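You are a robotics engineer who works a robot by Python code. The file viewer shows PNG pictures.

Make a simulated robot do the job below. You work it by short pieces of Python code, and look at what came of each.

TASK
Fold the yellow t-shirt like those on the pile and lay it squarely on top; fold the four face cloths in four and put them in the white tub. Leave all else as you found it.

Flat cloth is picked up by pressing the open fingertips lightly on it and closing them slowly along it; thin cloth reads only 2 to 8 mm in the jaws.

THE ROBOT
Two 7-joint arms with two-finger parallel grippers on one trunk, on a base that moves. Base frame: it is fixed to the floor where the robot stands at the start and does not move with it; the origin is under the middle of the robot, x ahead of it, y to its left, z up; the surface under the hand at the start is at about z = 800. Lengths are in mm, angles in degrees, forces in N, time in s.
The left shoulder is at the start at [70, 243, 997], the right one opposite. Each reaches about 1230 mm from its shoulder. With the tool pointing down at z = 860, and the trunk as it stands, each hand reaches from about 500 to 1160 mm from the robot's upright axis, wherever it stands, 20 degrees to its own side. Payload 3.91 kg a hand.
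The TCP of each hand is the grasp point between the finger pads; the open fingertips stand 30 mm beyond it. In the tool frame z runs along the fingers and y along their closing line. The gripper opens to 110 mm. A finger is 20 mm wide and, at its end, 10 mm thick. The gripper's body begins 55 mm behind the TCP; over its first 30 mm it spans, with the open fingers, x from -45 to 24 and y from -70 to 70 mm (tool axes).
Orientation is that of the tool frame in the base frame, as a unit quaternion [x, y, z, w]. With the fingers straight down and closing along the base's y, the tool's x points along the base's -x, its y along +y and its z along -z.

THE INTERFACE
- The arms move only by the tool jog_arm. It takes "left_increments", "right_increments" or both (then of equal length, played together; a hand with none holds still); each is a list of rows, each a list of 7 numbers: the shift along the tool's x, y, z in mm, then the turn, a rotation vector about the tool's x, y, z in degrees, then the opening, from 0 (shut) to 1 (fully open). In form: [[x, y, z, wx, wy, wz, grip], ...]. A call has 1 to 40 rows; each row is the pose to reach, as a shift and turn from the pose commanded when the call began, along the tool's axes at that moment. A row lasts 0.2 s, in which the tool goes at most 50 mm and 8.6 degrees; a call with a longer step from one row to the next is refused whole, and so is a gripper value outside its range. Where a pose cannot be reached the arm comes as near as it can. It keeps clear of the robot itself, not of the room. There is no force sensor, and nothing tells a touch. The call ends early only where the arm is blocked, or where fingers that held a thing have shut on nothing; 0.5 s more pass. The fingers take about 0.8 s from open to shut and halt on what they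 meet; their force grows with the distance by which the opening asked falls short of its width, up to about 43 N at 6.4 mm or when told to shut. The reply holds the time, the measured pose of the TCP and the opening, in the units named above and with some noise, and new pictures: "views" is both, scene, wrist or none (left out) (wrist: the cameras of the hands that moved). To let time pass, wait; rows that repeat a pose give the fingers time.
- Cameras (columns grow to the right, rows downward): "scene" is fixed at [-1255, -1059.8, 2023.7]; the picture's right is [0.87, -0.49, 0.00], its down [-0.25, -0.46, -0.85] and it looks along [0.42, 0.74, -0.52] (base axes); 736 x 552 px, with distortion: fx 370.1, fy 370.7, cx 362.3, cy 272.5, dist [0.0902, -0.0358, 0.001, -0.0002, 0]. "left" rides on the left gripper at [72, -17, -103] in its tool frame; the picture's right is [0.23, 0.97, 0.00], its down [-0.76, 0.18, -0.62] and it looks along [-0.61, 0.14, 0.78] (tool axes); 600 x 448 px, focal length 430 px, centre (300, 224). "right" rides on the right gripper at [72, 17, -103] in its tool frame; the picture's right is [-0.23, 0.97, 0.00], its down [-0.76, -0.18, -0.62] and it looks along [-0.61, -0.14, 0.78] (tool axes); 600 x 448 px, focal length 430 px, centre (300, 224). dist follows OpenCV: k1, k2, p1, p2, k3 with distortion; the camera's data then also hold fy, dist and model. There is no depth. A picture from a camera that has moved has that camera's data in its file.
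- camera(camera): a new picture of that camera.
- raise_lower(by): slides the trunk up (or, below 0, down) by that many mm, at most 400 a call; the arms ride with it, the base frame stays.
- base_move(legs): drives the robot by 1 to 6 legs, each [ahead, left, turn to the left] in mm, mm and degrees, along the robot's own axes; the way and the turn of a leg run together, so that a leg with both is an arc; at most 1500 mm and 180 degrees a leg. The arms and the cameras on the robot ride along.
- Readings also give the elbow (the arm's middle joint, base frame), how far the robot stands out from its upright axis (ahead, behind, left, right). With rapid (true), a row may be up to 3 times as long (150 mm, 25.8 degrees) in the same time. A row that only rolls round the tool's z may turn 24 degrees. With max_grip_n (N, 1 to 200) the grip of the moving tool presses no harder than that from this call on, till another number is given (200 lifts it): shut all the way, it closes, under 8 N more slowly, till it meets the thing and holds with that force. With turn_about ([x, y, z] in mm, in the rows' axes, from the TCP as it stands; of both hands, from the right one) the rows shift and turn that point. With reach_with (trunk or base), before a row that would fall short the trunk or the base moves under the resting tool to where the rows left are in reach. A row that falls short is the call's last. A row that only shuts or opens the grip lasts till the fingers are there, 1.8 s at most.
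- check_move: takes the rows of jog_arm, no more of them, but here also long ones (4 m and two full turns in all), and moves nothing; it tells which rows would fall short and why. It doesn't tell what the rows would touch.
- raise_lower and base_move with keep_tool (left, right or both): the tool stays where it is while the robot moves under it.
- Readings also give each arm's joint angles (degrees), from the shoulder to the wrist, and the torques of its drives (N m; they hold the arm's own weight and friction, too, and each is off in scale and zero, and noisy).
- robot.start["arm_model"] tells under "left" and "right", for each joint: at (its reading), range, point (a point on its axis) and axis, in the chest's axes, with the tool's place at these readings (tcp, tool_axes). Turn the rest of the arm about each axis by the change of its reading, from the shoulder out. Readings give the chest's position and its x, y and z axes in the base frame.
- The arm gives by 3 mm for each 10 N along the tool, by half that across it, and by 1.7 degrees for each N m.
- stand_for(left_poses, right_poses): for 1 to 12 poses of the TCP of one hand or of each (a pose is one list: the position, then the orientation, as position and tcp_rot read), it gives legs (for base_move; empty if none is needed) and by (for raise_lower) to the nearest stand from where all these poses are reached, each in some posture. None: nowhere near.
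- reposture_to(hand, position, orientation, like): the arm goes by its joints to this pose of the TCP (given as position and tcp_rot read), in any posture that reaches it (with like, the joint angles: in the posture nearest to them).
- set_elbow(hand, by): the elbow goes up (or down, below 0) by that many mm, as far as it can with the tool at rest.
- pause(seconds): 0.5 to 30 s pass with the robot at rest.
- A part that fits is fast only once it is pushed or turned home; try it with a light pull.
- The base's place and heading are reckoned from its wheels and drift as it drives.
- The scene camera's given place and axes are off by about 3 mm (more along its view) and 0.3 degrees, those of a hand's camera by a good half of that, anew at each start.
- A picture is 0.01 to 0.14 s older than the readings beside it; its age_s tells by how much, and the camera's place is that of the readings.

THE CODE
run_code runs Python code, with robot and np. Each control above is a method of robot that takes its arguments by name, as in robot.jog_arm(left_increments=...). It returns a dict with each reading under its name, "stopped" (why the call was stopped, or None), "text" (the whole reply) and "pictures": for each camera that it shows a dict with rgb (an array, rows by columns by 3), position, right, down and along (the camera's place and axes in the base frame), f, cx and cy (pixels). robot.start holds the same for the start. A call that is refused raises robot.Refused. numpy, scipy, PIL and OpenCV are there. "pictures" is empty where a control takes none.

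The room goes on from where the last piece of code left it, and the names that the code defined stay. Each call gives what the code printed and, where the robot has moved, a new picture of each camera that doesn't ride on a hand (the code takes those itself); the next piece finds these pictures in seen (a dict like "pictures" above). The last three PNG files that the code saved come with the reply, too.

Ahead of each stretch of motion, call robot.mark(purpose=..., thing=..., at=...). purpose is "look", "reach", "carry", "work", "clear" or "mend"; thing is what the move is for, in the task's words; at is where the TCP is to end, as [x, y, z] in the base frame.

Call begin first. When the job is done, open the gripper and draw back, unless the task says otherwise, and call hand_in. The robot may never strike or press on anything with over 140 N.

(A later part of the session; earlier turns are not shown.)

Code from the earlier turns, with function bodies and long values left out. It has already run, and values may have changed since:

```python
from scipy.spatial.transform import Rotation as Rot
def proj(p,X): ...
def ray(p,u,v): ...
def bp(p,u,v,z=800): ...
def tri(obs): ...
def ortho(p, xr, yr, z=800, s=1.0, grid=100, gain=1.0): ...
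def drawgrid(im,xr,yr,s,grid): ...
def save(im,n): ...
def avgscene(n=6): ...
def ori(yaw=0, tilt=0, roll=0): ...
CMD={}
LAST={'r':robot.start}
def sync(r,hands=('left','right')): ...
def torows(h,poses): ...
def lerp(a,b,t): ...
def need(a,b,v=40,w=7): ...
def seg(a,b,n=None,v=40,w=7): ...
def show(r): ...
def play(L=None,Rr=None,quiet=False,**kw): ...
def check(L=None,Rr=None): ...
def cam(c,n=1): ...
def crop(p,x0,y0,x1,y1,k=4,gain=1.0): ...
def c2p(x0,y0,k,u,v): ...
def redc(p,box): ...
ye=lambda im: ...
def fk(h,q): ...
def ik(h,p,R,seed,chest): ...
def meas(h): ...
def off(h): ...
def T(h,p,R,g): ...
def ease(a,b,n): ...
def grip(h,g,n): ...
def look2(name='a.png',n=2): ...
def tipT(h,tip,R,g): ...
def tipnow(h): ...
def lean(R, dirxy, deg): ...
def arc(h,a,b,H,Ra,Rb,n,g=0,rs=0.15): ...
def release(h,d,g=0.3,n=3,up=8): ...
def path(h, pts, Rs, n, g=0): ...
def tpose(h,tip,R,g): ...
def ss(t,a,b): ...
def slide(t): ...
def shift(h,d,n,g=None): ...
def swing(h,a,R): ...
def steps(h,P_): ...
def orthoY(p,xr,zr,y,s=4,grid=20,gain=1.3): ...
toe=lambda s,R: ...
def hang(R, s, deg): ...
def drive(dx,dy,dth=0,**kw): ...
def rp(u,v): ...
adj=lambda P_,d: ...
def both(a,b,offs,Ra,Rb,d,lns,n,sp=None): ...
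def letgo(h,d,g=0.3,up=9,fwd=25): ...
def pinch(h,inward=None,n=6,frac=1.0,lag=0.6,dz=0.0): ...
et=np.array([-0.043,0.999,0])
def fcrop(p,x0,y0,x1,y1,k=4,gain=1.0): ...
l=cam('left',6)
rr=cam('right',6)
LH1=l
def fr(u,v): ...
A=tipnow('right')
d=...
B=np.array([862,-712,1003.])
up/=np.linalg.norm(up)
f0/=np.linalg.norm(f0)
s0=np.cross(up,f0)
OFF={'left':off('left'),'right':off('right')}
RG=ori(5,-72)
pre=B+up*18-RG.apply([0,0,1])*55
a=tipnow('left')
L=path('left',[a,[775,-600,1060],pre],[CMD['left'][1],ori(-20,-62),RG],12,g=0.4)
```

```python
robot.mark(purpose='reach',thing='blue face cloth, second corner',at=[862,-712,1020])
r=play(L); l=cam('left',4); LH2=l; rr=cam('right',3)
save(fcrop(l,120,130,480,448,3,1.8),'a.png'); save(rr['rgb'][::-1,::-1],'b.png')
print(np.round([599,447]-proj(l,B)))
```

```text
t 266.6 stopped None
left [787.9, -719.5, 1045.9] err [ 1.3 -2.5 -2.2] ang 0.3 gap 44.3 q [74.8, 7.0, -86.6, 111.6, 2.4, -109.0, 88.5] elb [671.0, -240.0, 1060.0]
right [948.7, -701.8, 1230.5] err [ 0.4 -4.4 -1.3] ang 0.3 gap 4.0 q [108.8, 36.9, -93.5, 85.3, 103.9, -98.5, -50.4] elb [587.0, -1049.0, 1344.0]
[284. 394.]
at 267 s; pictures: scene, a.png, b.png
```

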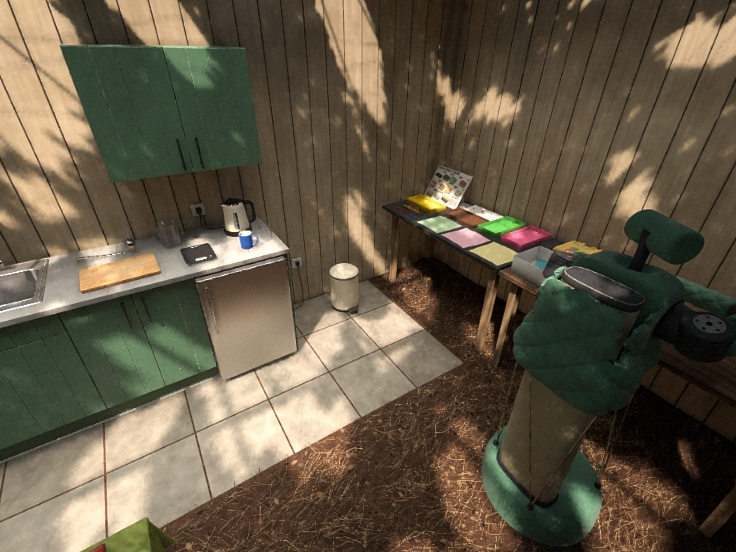

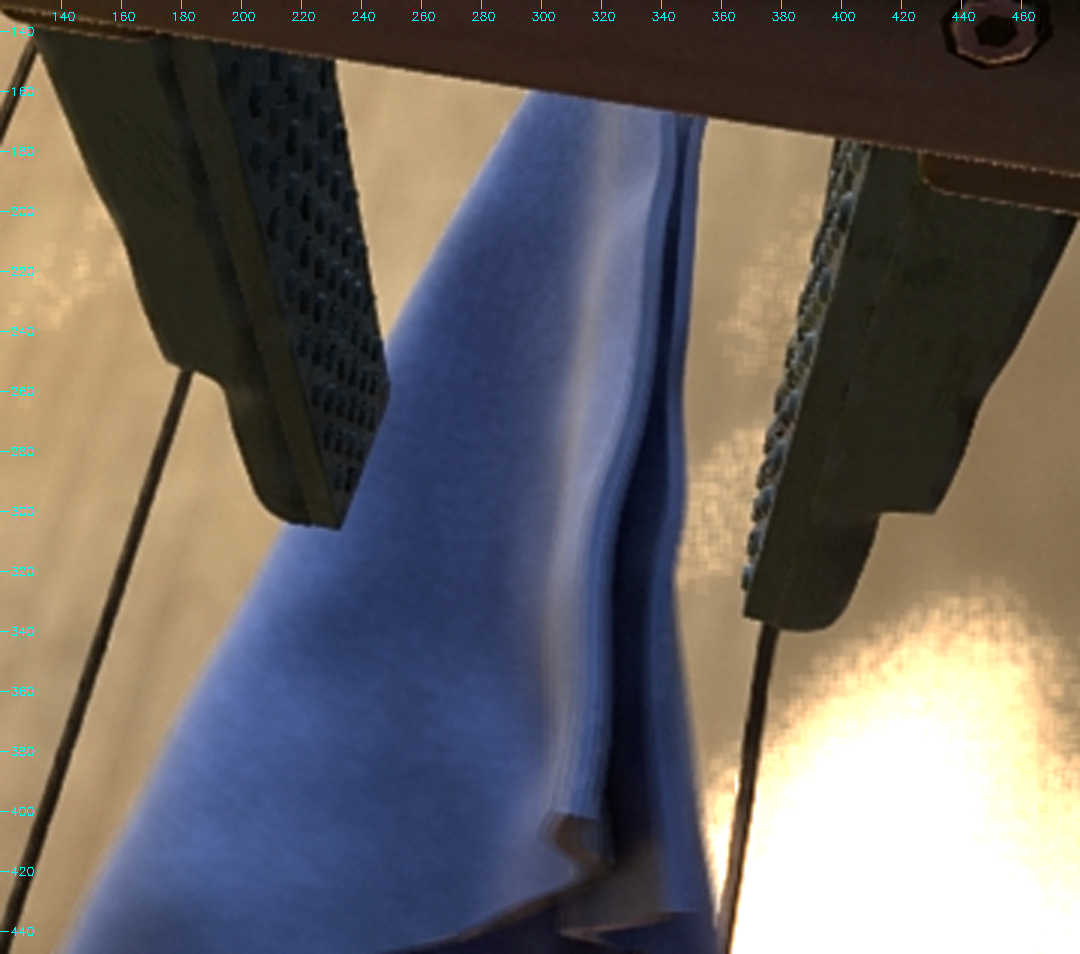

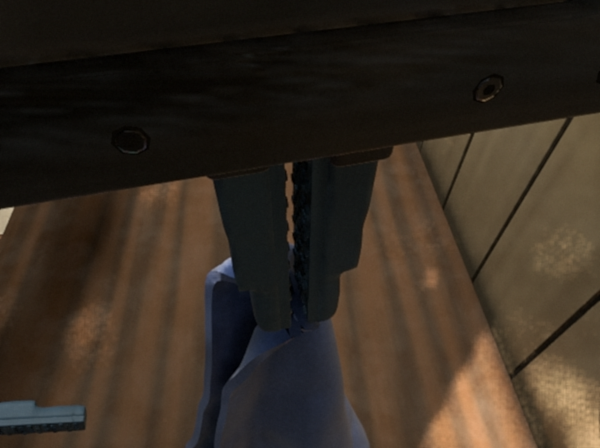

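```python
LH1s=dict(LH1); LH1s['position']=LH1['position']+[0.2,-2.8,-0.5]
Bt,res=tri([(LH1s,*fr(414,321)),(LH2,*fr(318,402))]); print('B',Bt,res)
Dt,res=tri([(LH1s,*fr(397,323)),(LH2,*fr(345,434))]); print('D',Dt,res,np.linalg.norm(Dt-tipnow('right')),np.linalg.norm(Bt-tipnow('right')))
for uv in [(305,403),(322,418),(290,436),(260,446)]:
    d=ray(LH2,*fr(*uv)); best=[]
    for t in np.arange(150,330,2.):
        X=LH2['position']+d*t; q=[599,447]-proj(LH1s,X); 
        yb=np.interp(q[0],[340,350,365,414],[334,326,323,321]); best.append((abs(q[1]-yb),X.round(),q.round()))
    print(uv,min(best,key=lambda z:z[0]))
print(tipnow('left'))
```

```text
B [ 866.72827229 -725.70790063 1001.39038116] [array([-0.3,  1.5]), array([ 1.6, -3.6])]
D [ 888.89245333 -738.23099115  990.16014949] [array([-0.3,  1.4]), array([ 1.3, -3.2])] 221.72147682966622 216.67280388112496
(305, 403) (np.float64(0.19680866998118063), array([ 865., -721., 1001.]), array([414., 321.]))
(322, 418) (np.float64(0.25143622053667514), array([ 875., -728.,  997.]), array([406., 321.]))
(290, 436) (np.float64(0.3455138233480852), array([ 918., -709.,  982.]), array([357., 324.]))
(260, 446) (np.float64(0.8744855611222988), array([ 926., -693.,  972.]), array([340., 333.]))
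[ 816.34066428 -717.02785313 1036.67952792]
at 267 s; pictures: none, as the robot has not moved
```

```python
OFF['left']=off('left'); zt=RG.apply([0,0,1])
B=np.array([866,-724.5,1001.]); gp=B+up*16+zt*20
L=path('left',[tipnow('left'),gp-zt*35,gp],[RG]*3,6,g=30/110)
r=play(L); l0=cam('left',3)
save(fcrop(l0,120,130,480,448,3,1.8),'a.png')
```

```text
t 270.8 stopped None
left [862.2, -723.8, 1019.4] err [ 2.  -1.4 -2.1] ang 0.4 gap 30.2 q [74.3, 7.3, -86.8, 102.9, 1.8, -99.9, 88.2] elb [670.0, -237.0, 1056.0]
right [948.4, -700.9, 1231.1] err [ 0.1 -3.5 -0.7] ang 0.1 gap 4.0 q [108.8, 36.9, -93.5, 85.4, 103.8, -98.5, -50.3] elb [587.0, -1049.0, 1345.0]
at 271 s; pictures: scene, a.png
```

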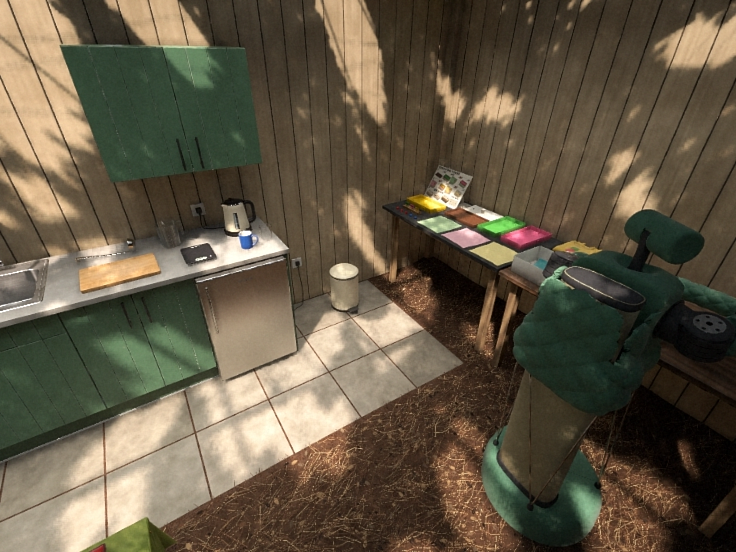

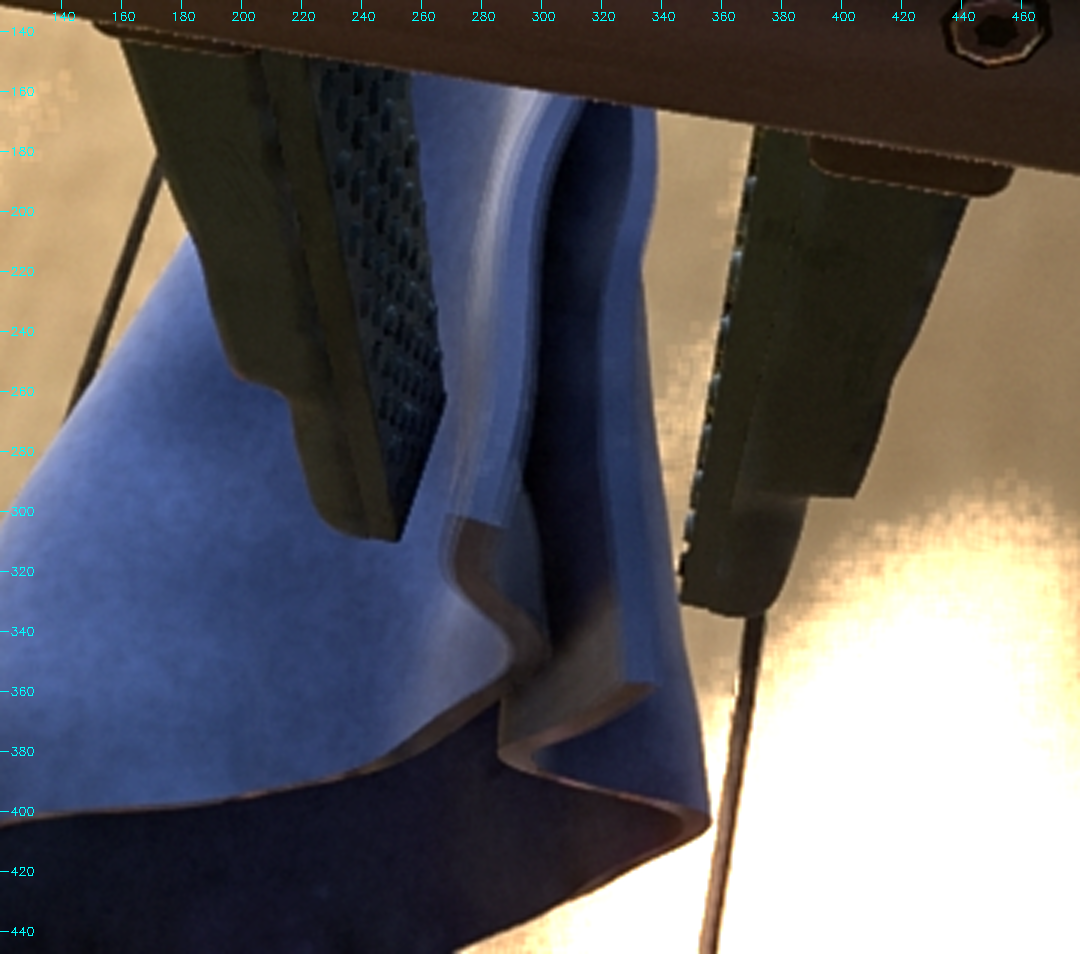

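```python
Rm=Rot.from_quat(LAST['r']['left_tcp_rot']); tp=tipnow('left')
Bt,res=tri([(LH1s,*fr(414,321)),(LH2,*fr(314,402)),(l0,*fr(280,303))]); print('B',Bt,res,Rm.inv().apply(Bt-tp))
Dt,res=tri([(LH2,*fr(345,434)),(l0,*fr(332,357))]); print('D',Dt,res,Rm.inv().apply(Dt-tp))
```

```text
B [ 865.62459504 -723.3430187  1001.73970811] [array([-0.5,  1.2]), array([ 3.1, -1.4]), array([-2.5, -2.1])] [ 15.73181299   0.06232039 -21.26336627]
D [ 885.53618167 -738.49409807  991.76069042] [array([ 0.5, -0.1]), array([-0.7,  0.1])] [ 19.38851466 -16.75833654  -0.54377854]
at 271 s; pictures: none, as the robot has not moved
```

```python
p,R,g=CMD['left']
L=[[p-zt*4,R,g*0.9]]; L+=seg(L[-1],[p-zt*4.5,R,0],3)
r=play(L); l0=cam('left',3)
save(fcrop(l0,120,130,480,448,3,1.8),'a.png')
```

```text
t 274.0 stopped None
left [856.9, -723.5, 1021.3] err [ 0.9 -0.8 -1.6] ang 0.3 gap 2.5 q [74.0, 7.3, -86.4, 103.6, 1.8, -100.4, 88.2] elb [669.0, -236.0, 1054.0]
right [948.5, -701.0, 1230.7] err [ 0.2 -3.6 -1.1] ang 0.1 gap 4.0 q [108.8, 36.9, -93.5, 85.4, 103.8, -98.5, -50.4] elb [587.0, -1049.0, 1345.0]
at 274 s; pictures: scene, a.png
```

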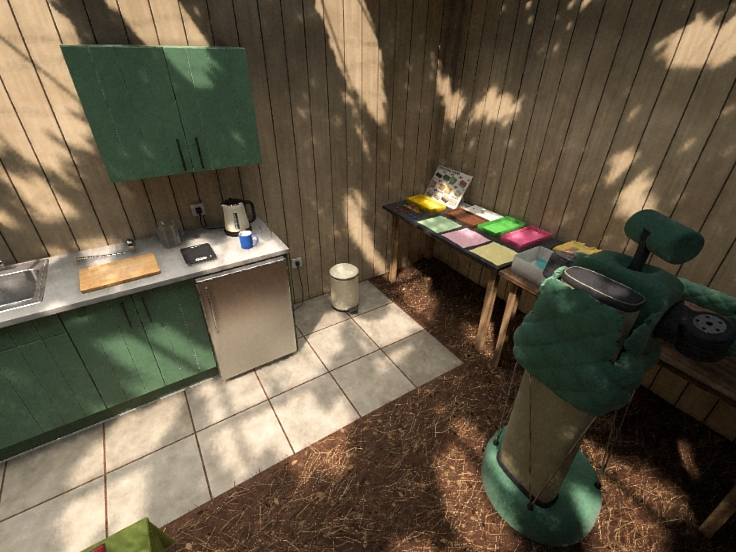

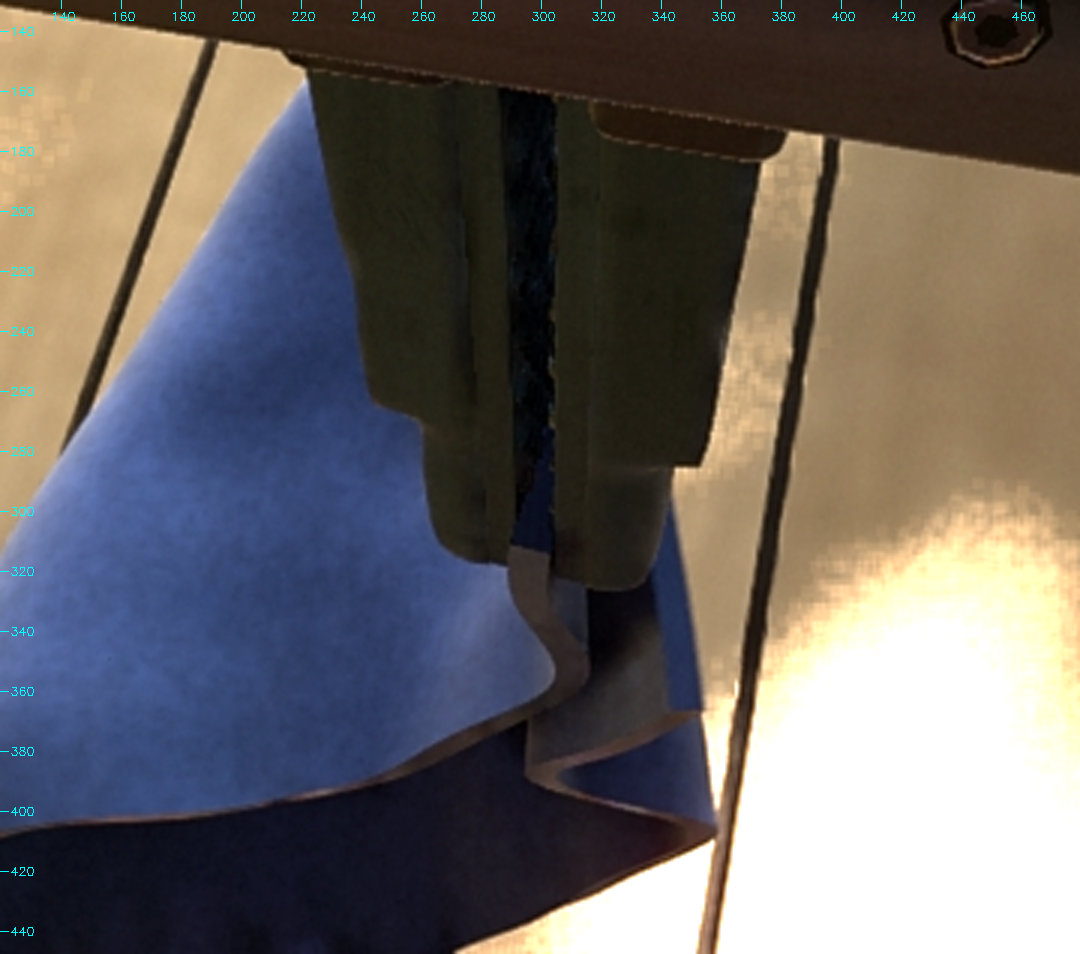

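```python
robot.mark(purpose='work',thing='blue face cloth, spread between both hands',at=[660,-470,1170])
OFF={'left':off('left'),'right':off('right')}
a=tipnow('left');b=tipnow('right')
RLp,RRp=ori(-88),ori(92); e1=np.array([np.cos(np.radians(2)),np.sin(np.radians(2)),0]); e2=np.array([-e1[1],e1[0],0])
def spread(a,b,bend,rel_end,n,RLend,RRend,zhold=0.55):
    r0=a-b; l0=np.linalg.norm(r0); l1=np.linalg.norm(rel_end); u0=r0/l0; u1=rel_end/l1
    ax=np.cross(u0,u1); ang=np.arctan2(np.linalg.norm(ax),u0@u1); ax/=np.linalg.norm(ax)
    L=[];Rr=[]; Ra,Rb=CMD['left'][1],CMD['right'][1]
    for i in range(1,n+1):
        t=i/n; s=0.5*t+0.5*ss(t,0,1)
        pb=b+(bend-b)*np.array([s,s,ss(t,zhold,1)])
        rel=Rot.from_rotvec(ax*ang*s).apply(u0)*(l0+(l1-l0)*s**2)
        L.append(tipT('left',pb+rel,Ra*Rot.from_rotvec((Ra.inv()*RLend).as_rotvec()*s),0))
        Rr.append(tipT('right',pb,Rb*Rot.from_rotvec((Rb.inv()*RRend).as_rotvec()*s),0))
    return L,Rr
L,Rr=spread(a,b,np.array([670,-700,1110.]),e2*224+[0,0,20],22,RLp,RRp)
print(steps('left',L),steps('right',Rr)); c=check(L,Rr)
if 'every row is in reach' in c:
    r=play(L,Rr); l,rr=look2(n=3)
```

```text
(np.float64(24.068516625423623), np.float64(6.371152854671109)) (np.float64(19.071971859849125), np.float64(0.45379413974455257))
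every row is in reach
t 279.8 stopped None
left [662.1, -476.8, 1160.2] err [ 0.8 -1.4 -1.4] ang 0.2 gap 2.5 q [95.2, 35.1, -76.7, 123.1, 102.0, -101.1, 1.2] elb [607.0, 12.0, 1252.0]
right [670.7, -698.3, 1139.7] err [ 0.9 -1.9 -1.4] ang 0.1 gap 4.0 q [109.2, 53.5, -94.9, 127.6, 104.9, -91.3, -17.7] elb [490.0, -1168.0, 1313.0]
at 280 s; pictures: scene, a.png
```

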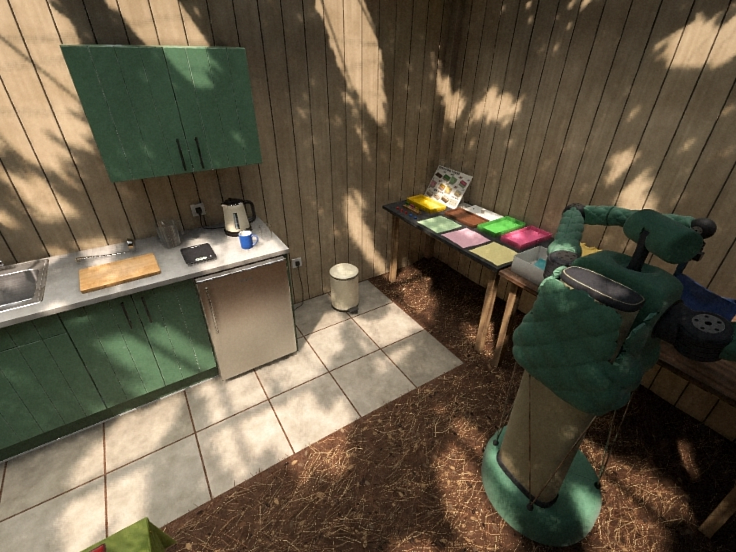

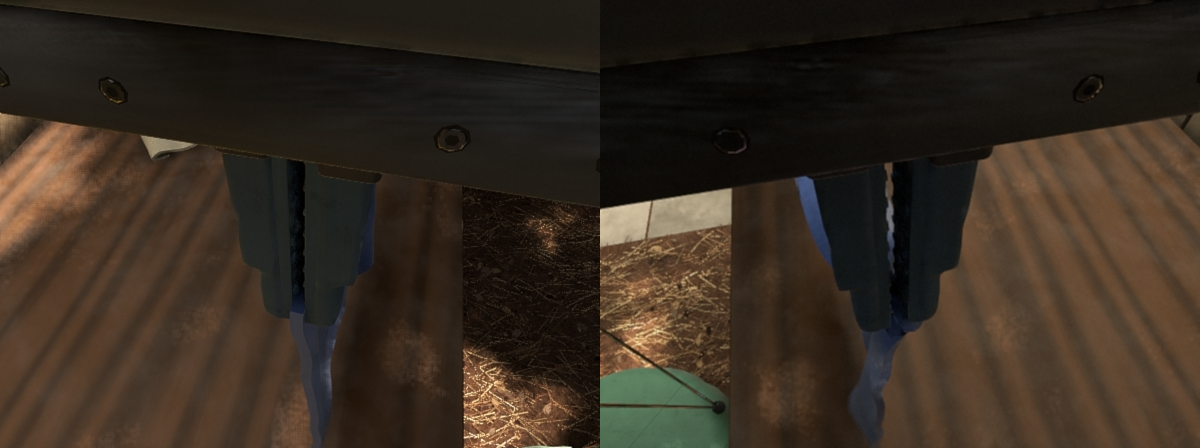

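```python
S3=avgscene(); save(crop(S3,640,210,736,350,7,1.8),'b.png')
OFF={'left':off('left'),'right':off('right')}
a=tipnow('left');b=tipnow('right')
robot.mark(purpose='work',thing='blue face cloth, fold in half',at=[740,-472,845])
def two(a,b,offsL,offsR,Ra,Rb,d,lns,n,sp=None):
    d=np.array([d[0],d[1],0.]); u=np.array([-d[1],d[0],0]); u*=np.sign(u@(a-b)); sp=sp or [0]*len(offsL)
    f=lambda p,s,offs:[np.array([p[0],p[1],0])+d*o[0]+[0,0,o[1]]+u*s*k for o,k in zip(offs,sp)]
    return path('left',f(a,1,offsL),[lean(Ra,d,x) for x in lns],n),path('right',f(b,-1,offsR),[lean(Rb,d,x) for x in lns],n)
oL=[(0,1130),(8,1062),(55,1028),(120,972),(168,925),(160,905),(140,892)]
oR=[(0,1110),(8,1042),(55,1008),(120,952),(168,905),(162,887),(148,876)]
L,Rr=two(a,b,oL,oR,RLp,RRp,e1,[0,0,5,8,3,-3,-8],20,sp=[0,1,2,2,2,2,2])
c=check(L,Rr)
if 'every row is in reach' in c:
    r=play(L,Rr); l,rr=look2(n=3)
    save(np.hstack([ortho(l,(620,900),(-740,-420),z=804,s=2.2,gain=1.4,grid=20),ortho(rr,(620,900),(-740,-420),z=804,s=2.2,gain=1.4,grid=20)]),'c.png')
    print(tipnow('left'),tipnow('right'))
```

```text
every row is in reach
t 287.0 stopped None
left [798.7, -469.7, 920.9] err [ 1.7 -1.1 -2.2] ang 0.2 gap 2.3 q [81.6, 34.5, -89.1, 111.4, 73.8, -87.2, -11.3] elb [608.0, 6.0, 1132.0]
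right [815.2, -694.8, 904.9] err [ 1.6 -1.4 -2.2] ang 0.2 gap 4.0 q [92.7, 47.3, -104.5, 113.2, 78.6, -74.2, -23.3] elb [550.0, -1128.0, 1209.0]
[ 802.80178294 -469.50035623  891.18240388] [ 819.38596284 -694.60482296  875.19411471]
at 287 s; pictures: scene, b.png, a.png, c.png
```

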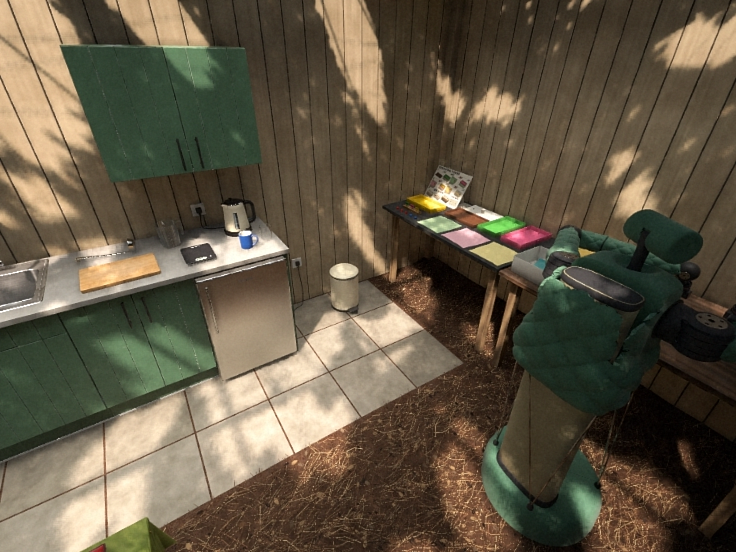

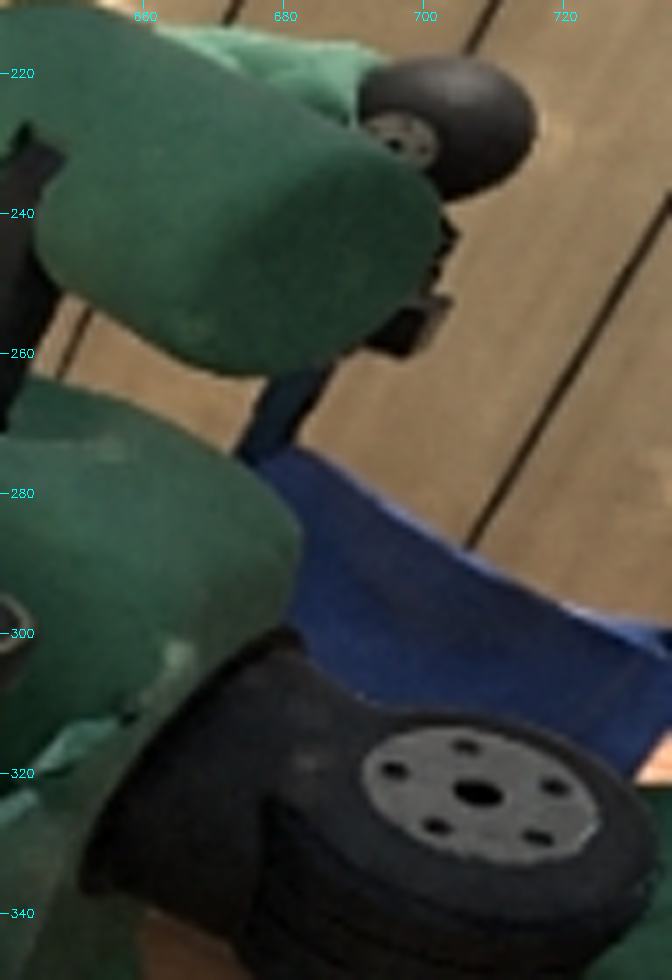

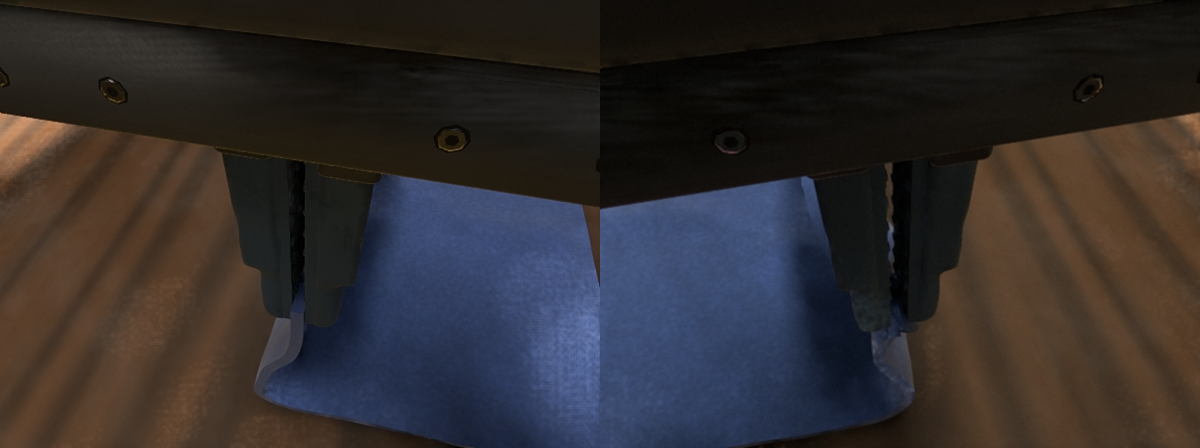

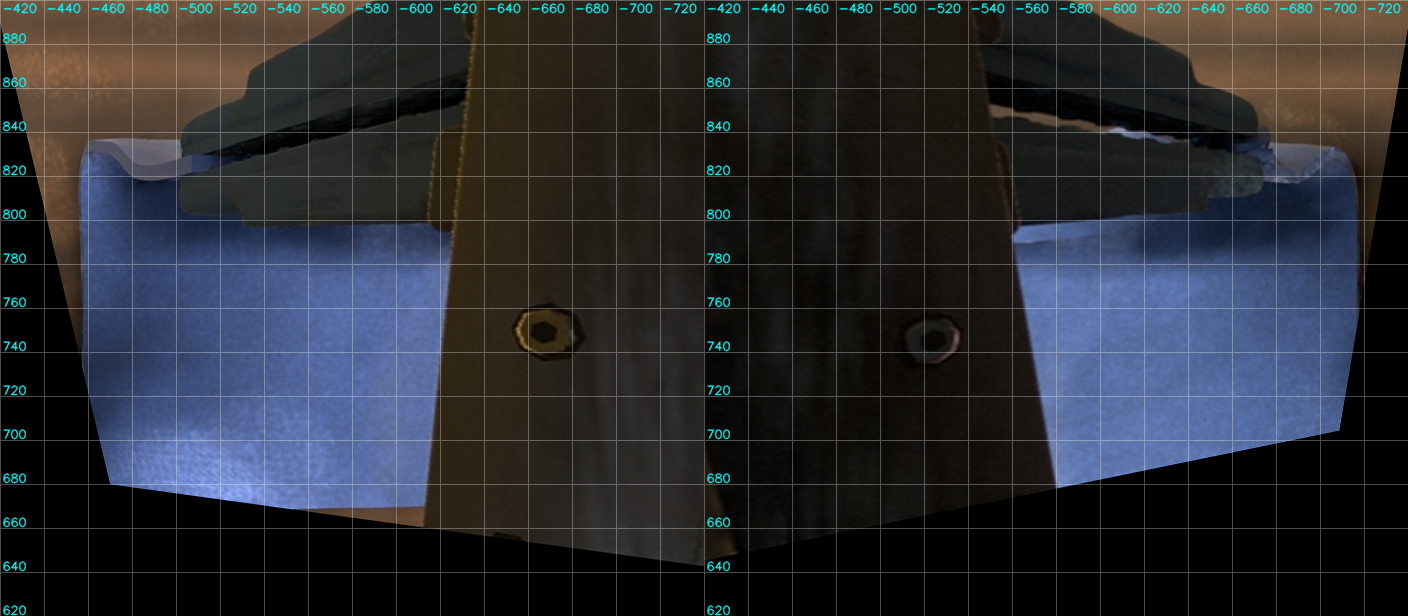

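```python
OFF={'left':off('left'),'right':off('right')}
a=tipnow('left');b=tipnow('right')
L=path('left',[a,[765,-471,882],[730,-472.5,863]],[lean(RLp,e1,-8)]*3,5); Rr=path('right',[b,[786,-696,868],[756,-697.5,853]],[lean(RRp,e1,-8)]*3,5)
r=play(L,Rr); l,rr=look2(n=3)
save(np.hstack([ortho(l,(620,900),(-740,-420),z=804,s=2.2,gain=1.4,grid=20),ortho(rr,(620,900),(-740,-420),z=804,s=2.2,gain=1.4,grid=20)]),'c.png')
```

```text
t 288.7 stopped None
left [725.1, -472.8, 893.7] err [ 1.  -1.2 -1.2] ang 0.2 gap 2.3 q [79.3, 36.0, -91.2, 119.8, 70.3, -87.3, -4.0] elb [597.0, 18.0, 1114.0]
right [751.1, -697.7, 883.3] err [ 0.9 -1.5 -1.6] ang 0.2 gap 4.0 q [91.4, 50.2, -106.3, 121.0, 74.4, -73.7, -17.6] elb [530.0, -1148.0, 1199.0]
at 289 s; pictures: scene, a.png, c.png
```

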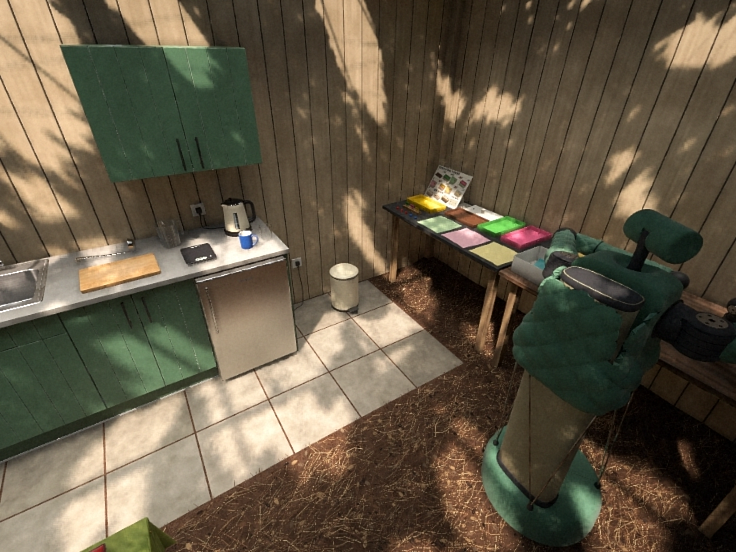

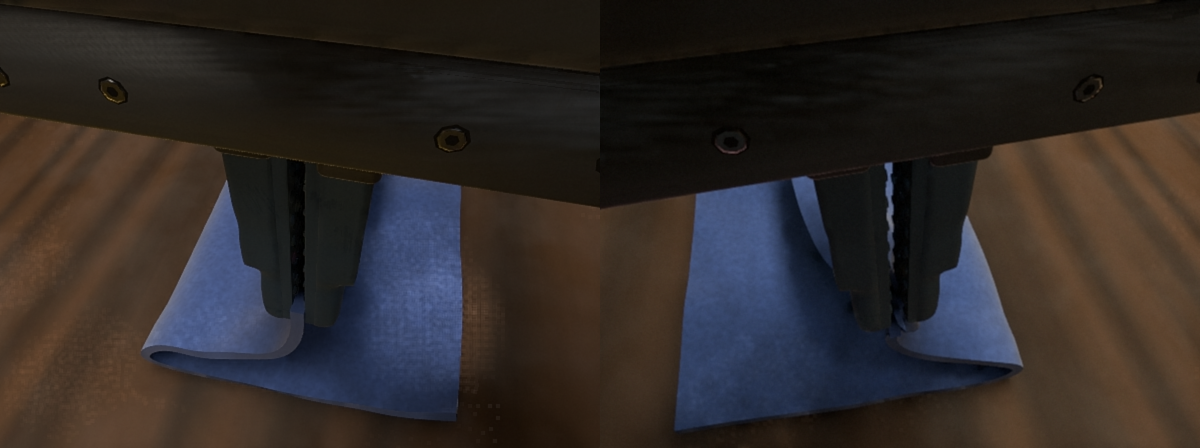

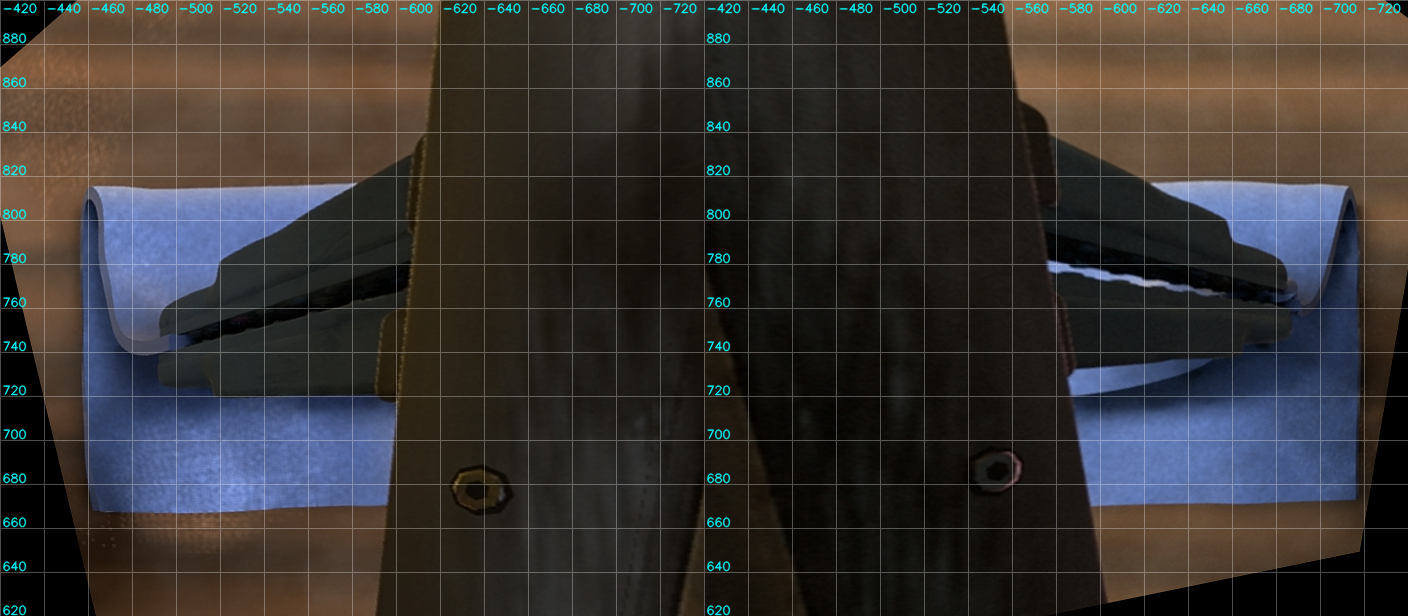

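```python
OFF={'left':off('left'),'right':off('right')}
a=tipnow('left');b=tipnow('right')
L=path('left',[a,[703,-474,838],[686,-474.5,819]],[lean(RLp,e1,x) for x in (-8,-24,-35)],6); Rr=path('right',[b,[727,-698.5,834],[708,-699,819]],[lean(RRp,e1,x) for x in (-8,-24,-35)],6)
c=check(L,Rr)
r=play(L,Rr); l0,r0=look2('b.png')
robot.mark(purpose='reach',thing='blue face cloth, middle of the doubled strip',at=[735,-590,836])
L=letgo('left',-e1);Rr=letgo('right',-e1)
L+=seg(L[-1],T('left',[650,-588,1020],ori(1),1),13); Rr+=seg(Rr[-1],T('right',[850,-930,1000],ori(20),1),13)
print(steps('left',L)); c=check(L,Rr)
if 'every row is in reach' in c:
    r=play(L,Rr); l,rr=look2(n=3); RB2=rr
    save(ortho(l,(600,860),(-760,-420),z=807,s=2.5,gain=1.4,grid=20),'c.png')
```

```text
every row is in reach
t 290.4 stopped None
left [668.7, -475.8, 843.2] err [ 0.9 -1.9 -1.5] ang 0.3 gap 2.3 q [74.9, 35.6, -101.4, 131.9, 32.5, -90.6, 12.3] elb [589.0, 16.0, 1074.0]
right [690.4, -699.7, 843.4] err [ 0.5 -1.6 -1.8] ang 0.1 gap 3.6 q [83.7, 54.4, -111.1, 135.1, 31.3, -73.4, 3.3] elb [496.0, -1175.0, 1151.0]
(np.float64(17.6776695296637), np.float64(7.251949912355051))
every row is in reach
t 294.6 stopped None
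left [650.2, -587.9, 1019.9] err [ 1.2 -1.1 -1.3] ang 0.3 gap 110.0 q [82.9, 23.2, -81.0, 120.6, 87.1, -98.7, 97.1] elb [655.0, -90.0, 1143.0]
right [849.9, -930.2, 1000.0] err [ 0.8 -1.7 -1.6] ang 0.4 gap 110.0 q [94.5, 63.2, -95.9, 103.1, 91.3, -87.2, 20.3] elb [434.0, -1222.0, 1218.0]
at 295 s; pictures: scene, b.png, a.png, c.png
```

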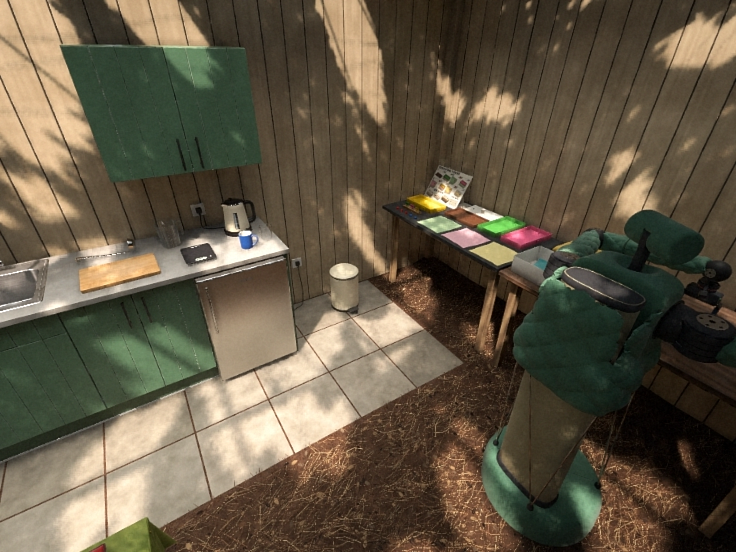

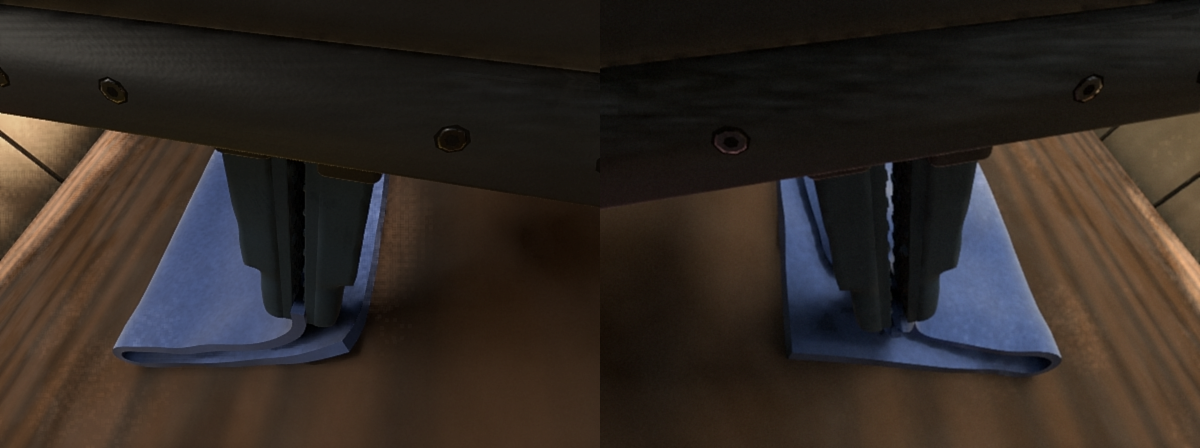

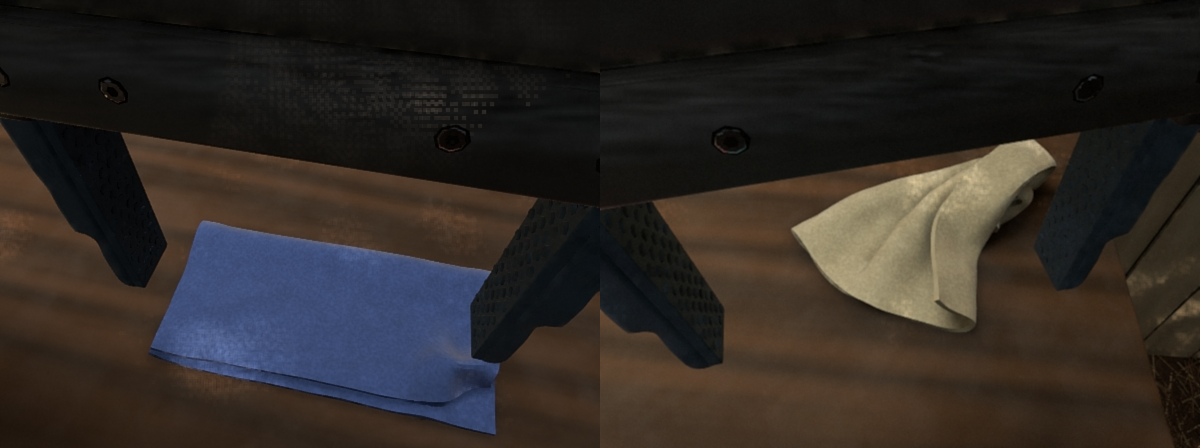

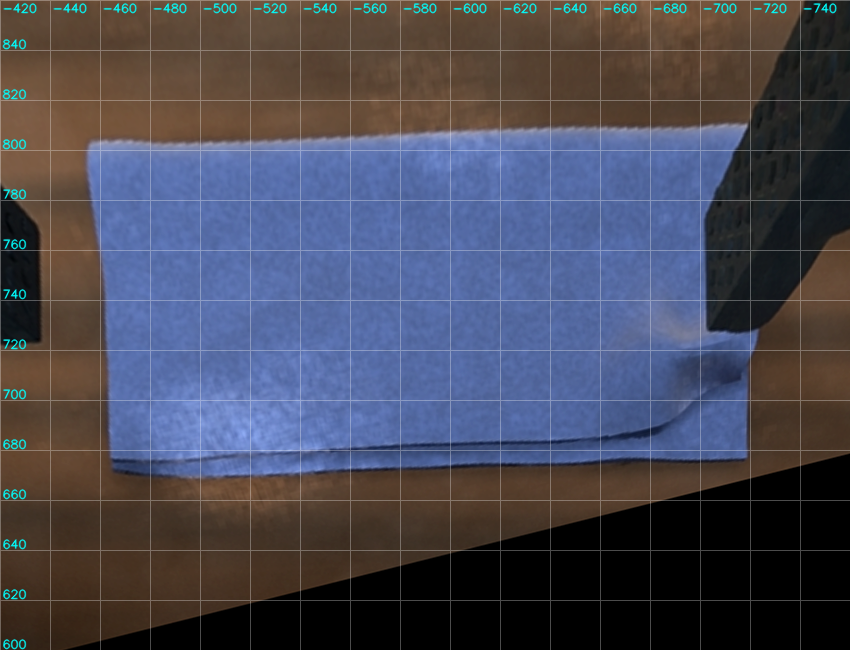

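```python
OFF['left']=off('left'); R2p=ori(1.3)
L=ease(CMD['left'],T('left',[738,-581.5,833.5],R2p,0.52),8)
r=play(L); l0=cam('left',2)
r=play(pinch('left',None,n=6,lag=0,dz=-0.5)); l=cam('left',2)
save(np.hstack([l0['rgb'][::-1,::-1],l['rgb'][::-1,::-1]]),'a.png')
```

```text
t 296.6 stopped None
left [736.9, -581.7, 836.5] err [ 0.1 -1.3  1.7] ang 0.2 gap 54.7 q [73.7, 23.5, -89.9, 107.4, 73.4, -88.2, 84.7] elb [637.0, -87.0, 1057.0]
right [849.6, -930.6, 1000.5] err [ 0.5 -2.1 -1.1] ang 0.3 gap 110.0 q [95.5, 63.1, -97.2, 103.0, 91.5, -86.7, 20.1] elb [434.0, -1221.0, 1222.0]
t 298.9 stopped None
left [738.0, -581.7, 836.4] err [ 1.2 -1.3  2.1] ang 0.3 gap 8.7 q [73.6, 23.6, -89.8, 107.5, 73.1, -88.2, 85.1] elb [637.0, -87.0, 1057.0]
right [850.0, -930.5, 1000.2] err [ 0.9 -2.  -1.4] ang 0.3 gap 110.0 q [95.5, 63.1, -97.2, 103.0, 91.5, -86.7, 20.1] elb [434.0, -1221.0, 1222.0]
at 299 s; pictures: scene, a.png
```

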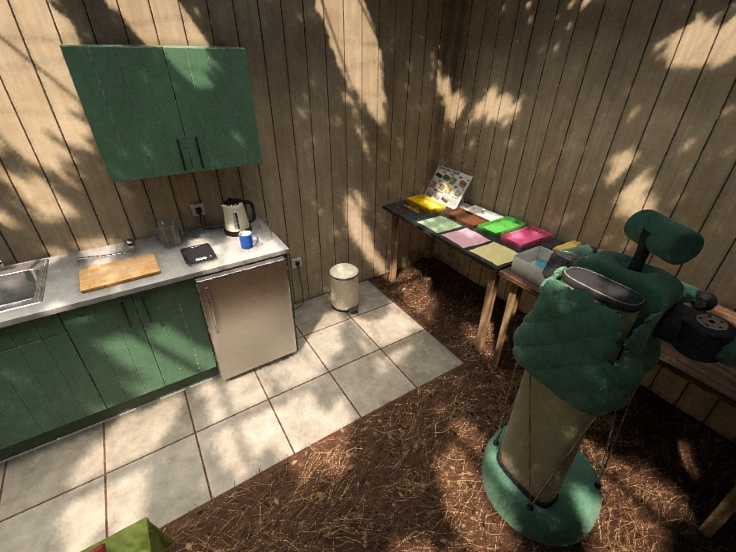

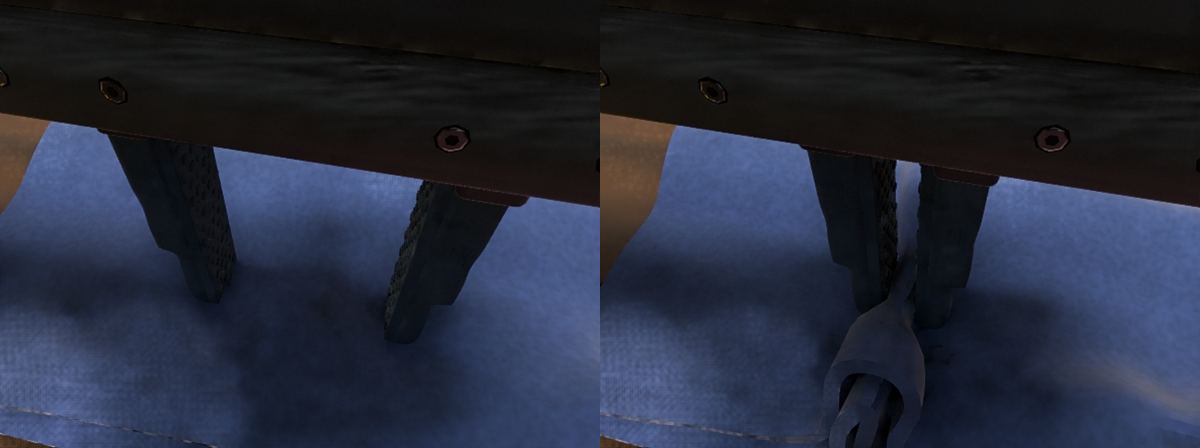

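```python
robot.mark(purpose='carry',thing='blue face cloth, folded in four, to the white tub',at=[680,150,895])
OFF['left']=np.array([0.8,-1.3,-1.6]); a=tipnow('left'); Rt2=ori(-177.5)
L=path('left',[a-[0,0,3],a+[0,0,70],a+[-3,15,160]],[R2p]*3,6)
L+=path('left',[a+[-3,15,160],[720,-380,1040],[700,-180,1075],[684,25,1078]],[R2p,ori(-58),ori(-118),Rt2],26)
print(steps('left',L)); c=check(L+[tipT('left',[680,170,860],Rt2,0)])
if 'every row is in reach' in c:
    r=play(L); l=cam('left',3); LT3=l; save(l['rgb'][::-1,::-1],'a.png')
    save(ortho(l,(520,820),(-40,280),z=842,s=2.5,gain=1.2,grid=20),'c.png')
```

```text
(np.float64(28.226106621796582), np.float64(6.922234729187157))
every row is in reach
t 306.4 stopped None
left [683.4, 24.8, 1108.0] err [ 0.2 -1.5 -1.6] ang 0.1 gap 8.0 q [82.9, 83.0, -70.3, 116.4, 94.6, -101.3, -144.3] elb [245.0, 260.0, 1199.0]
right [850.1, -928.7, 1000.9] err [ 1.  -0.2 -0.7] ang 0.2 gap 110.0 q [95.4, 63.1, -97.2, 102.6, 91.7, -86.6, 19.8] elb [434.0, -1221.0, 1221.0]
at 307 s; pictures: scene, a.png, c.png
```

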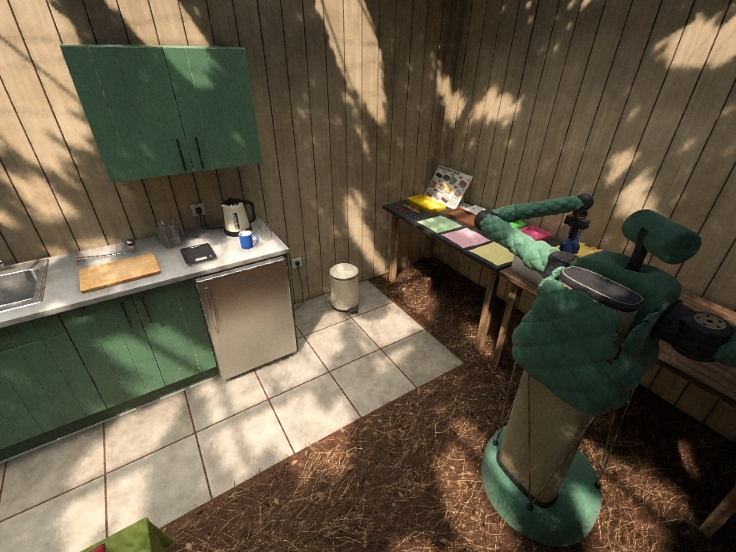

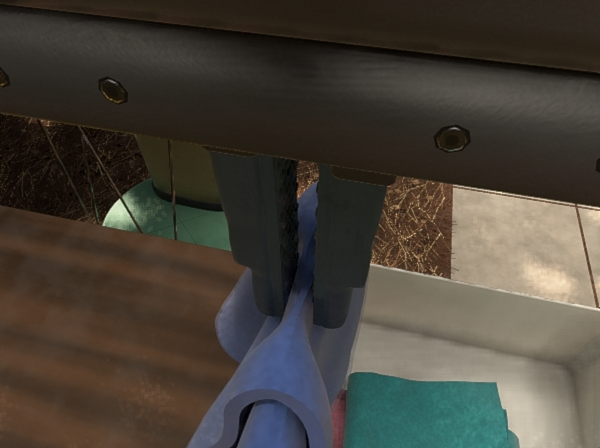

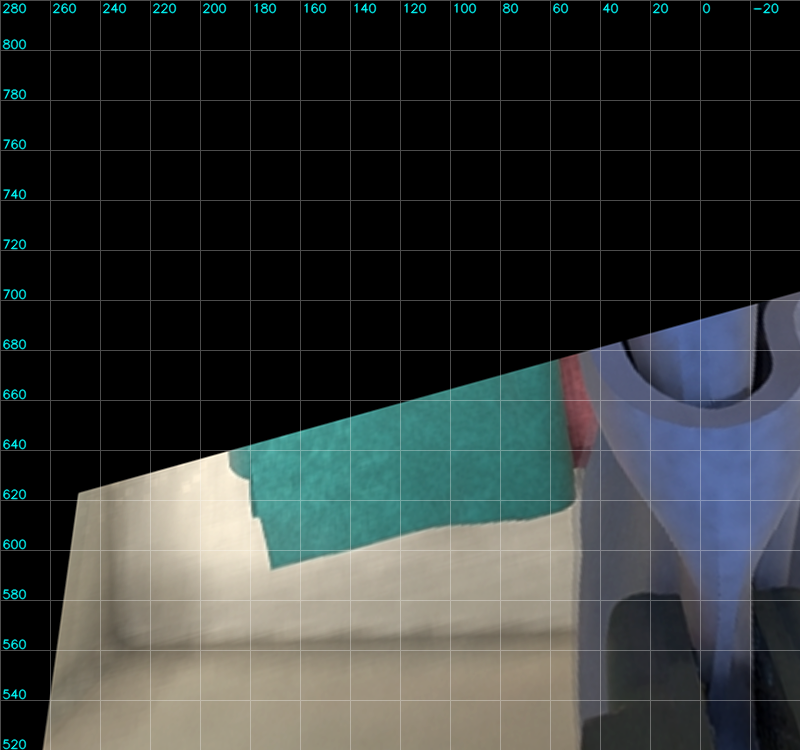

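```python
OFF['left']=off('left'); a=tipnow('left')
L=path('left',[a,[683,41,1030],[683,43,995],[682.5,52,971],[681.5,82,947],[680,116,916],[679,141,887],[678,156,868]],[Rt2]*8,16)
c=check(L)
r=play(L); l0=cam('left',2)
robot.mark(purpose='clear',thing='blue face cloth',at=[740,110,1040])
p,R,g=CMD['left']
L=seg(CMD['left'],[p+et*30+[0,0,8],R,0.5],6)
r=play(L+[L[-1]]); l=cam('left',2)
save(np.hstack([l0['rgb'][::-1,::-1],l['rgb'][::-1,::-1]]),'a.png')
```

```text
every row is in reach
t 312.0 stopped None
left [678.0, 155.8, 898.2] err [ 0.2 -1.7 -1.4] ang 0.1 gap 8.0 q [66.4, 88.7, -77.6, 106.4, 86.3, -79.0, -160.0] elb [191.0, 267.0, 1187.0]
right [849.9, -928.8, 1000.9] err [ 0.8 -0.3 -0.7] ang 0.2 gap 110.0 q [95.4, 63.0, -97.2, 102.5, 91.7, -86.6, 19.7] elb [434.0, -1221.0, 1221.0]
t 313.5 stopped None
left [676.8, 186.3, 905.6] err [ 0.3 -1.2 -2. ] ang 0.4 gap 54.9 q [66.3, 89.6, -76.8, 103.8, 87.4, -79.5, -163.5] elb [183.0, 268.0, 1191.0]
right [850.0, -928.5, 1001.0] err [ 0.9  0.  -0.6] ang 0.2 gap 110.0 q [95.4, 63.0, -97.2, 102.5, 91.7, -86.6, 19.7] elb [434.0, -1221.0, 1221.0]
at 314 s; pictures: scene, a.png
```

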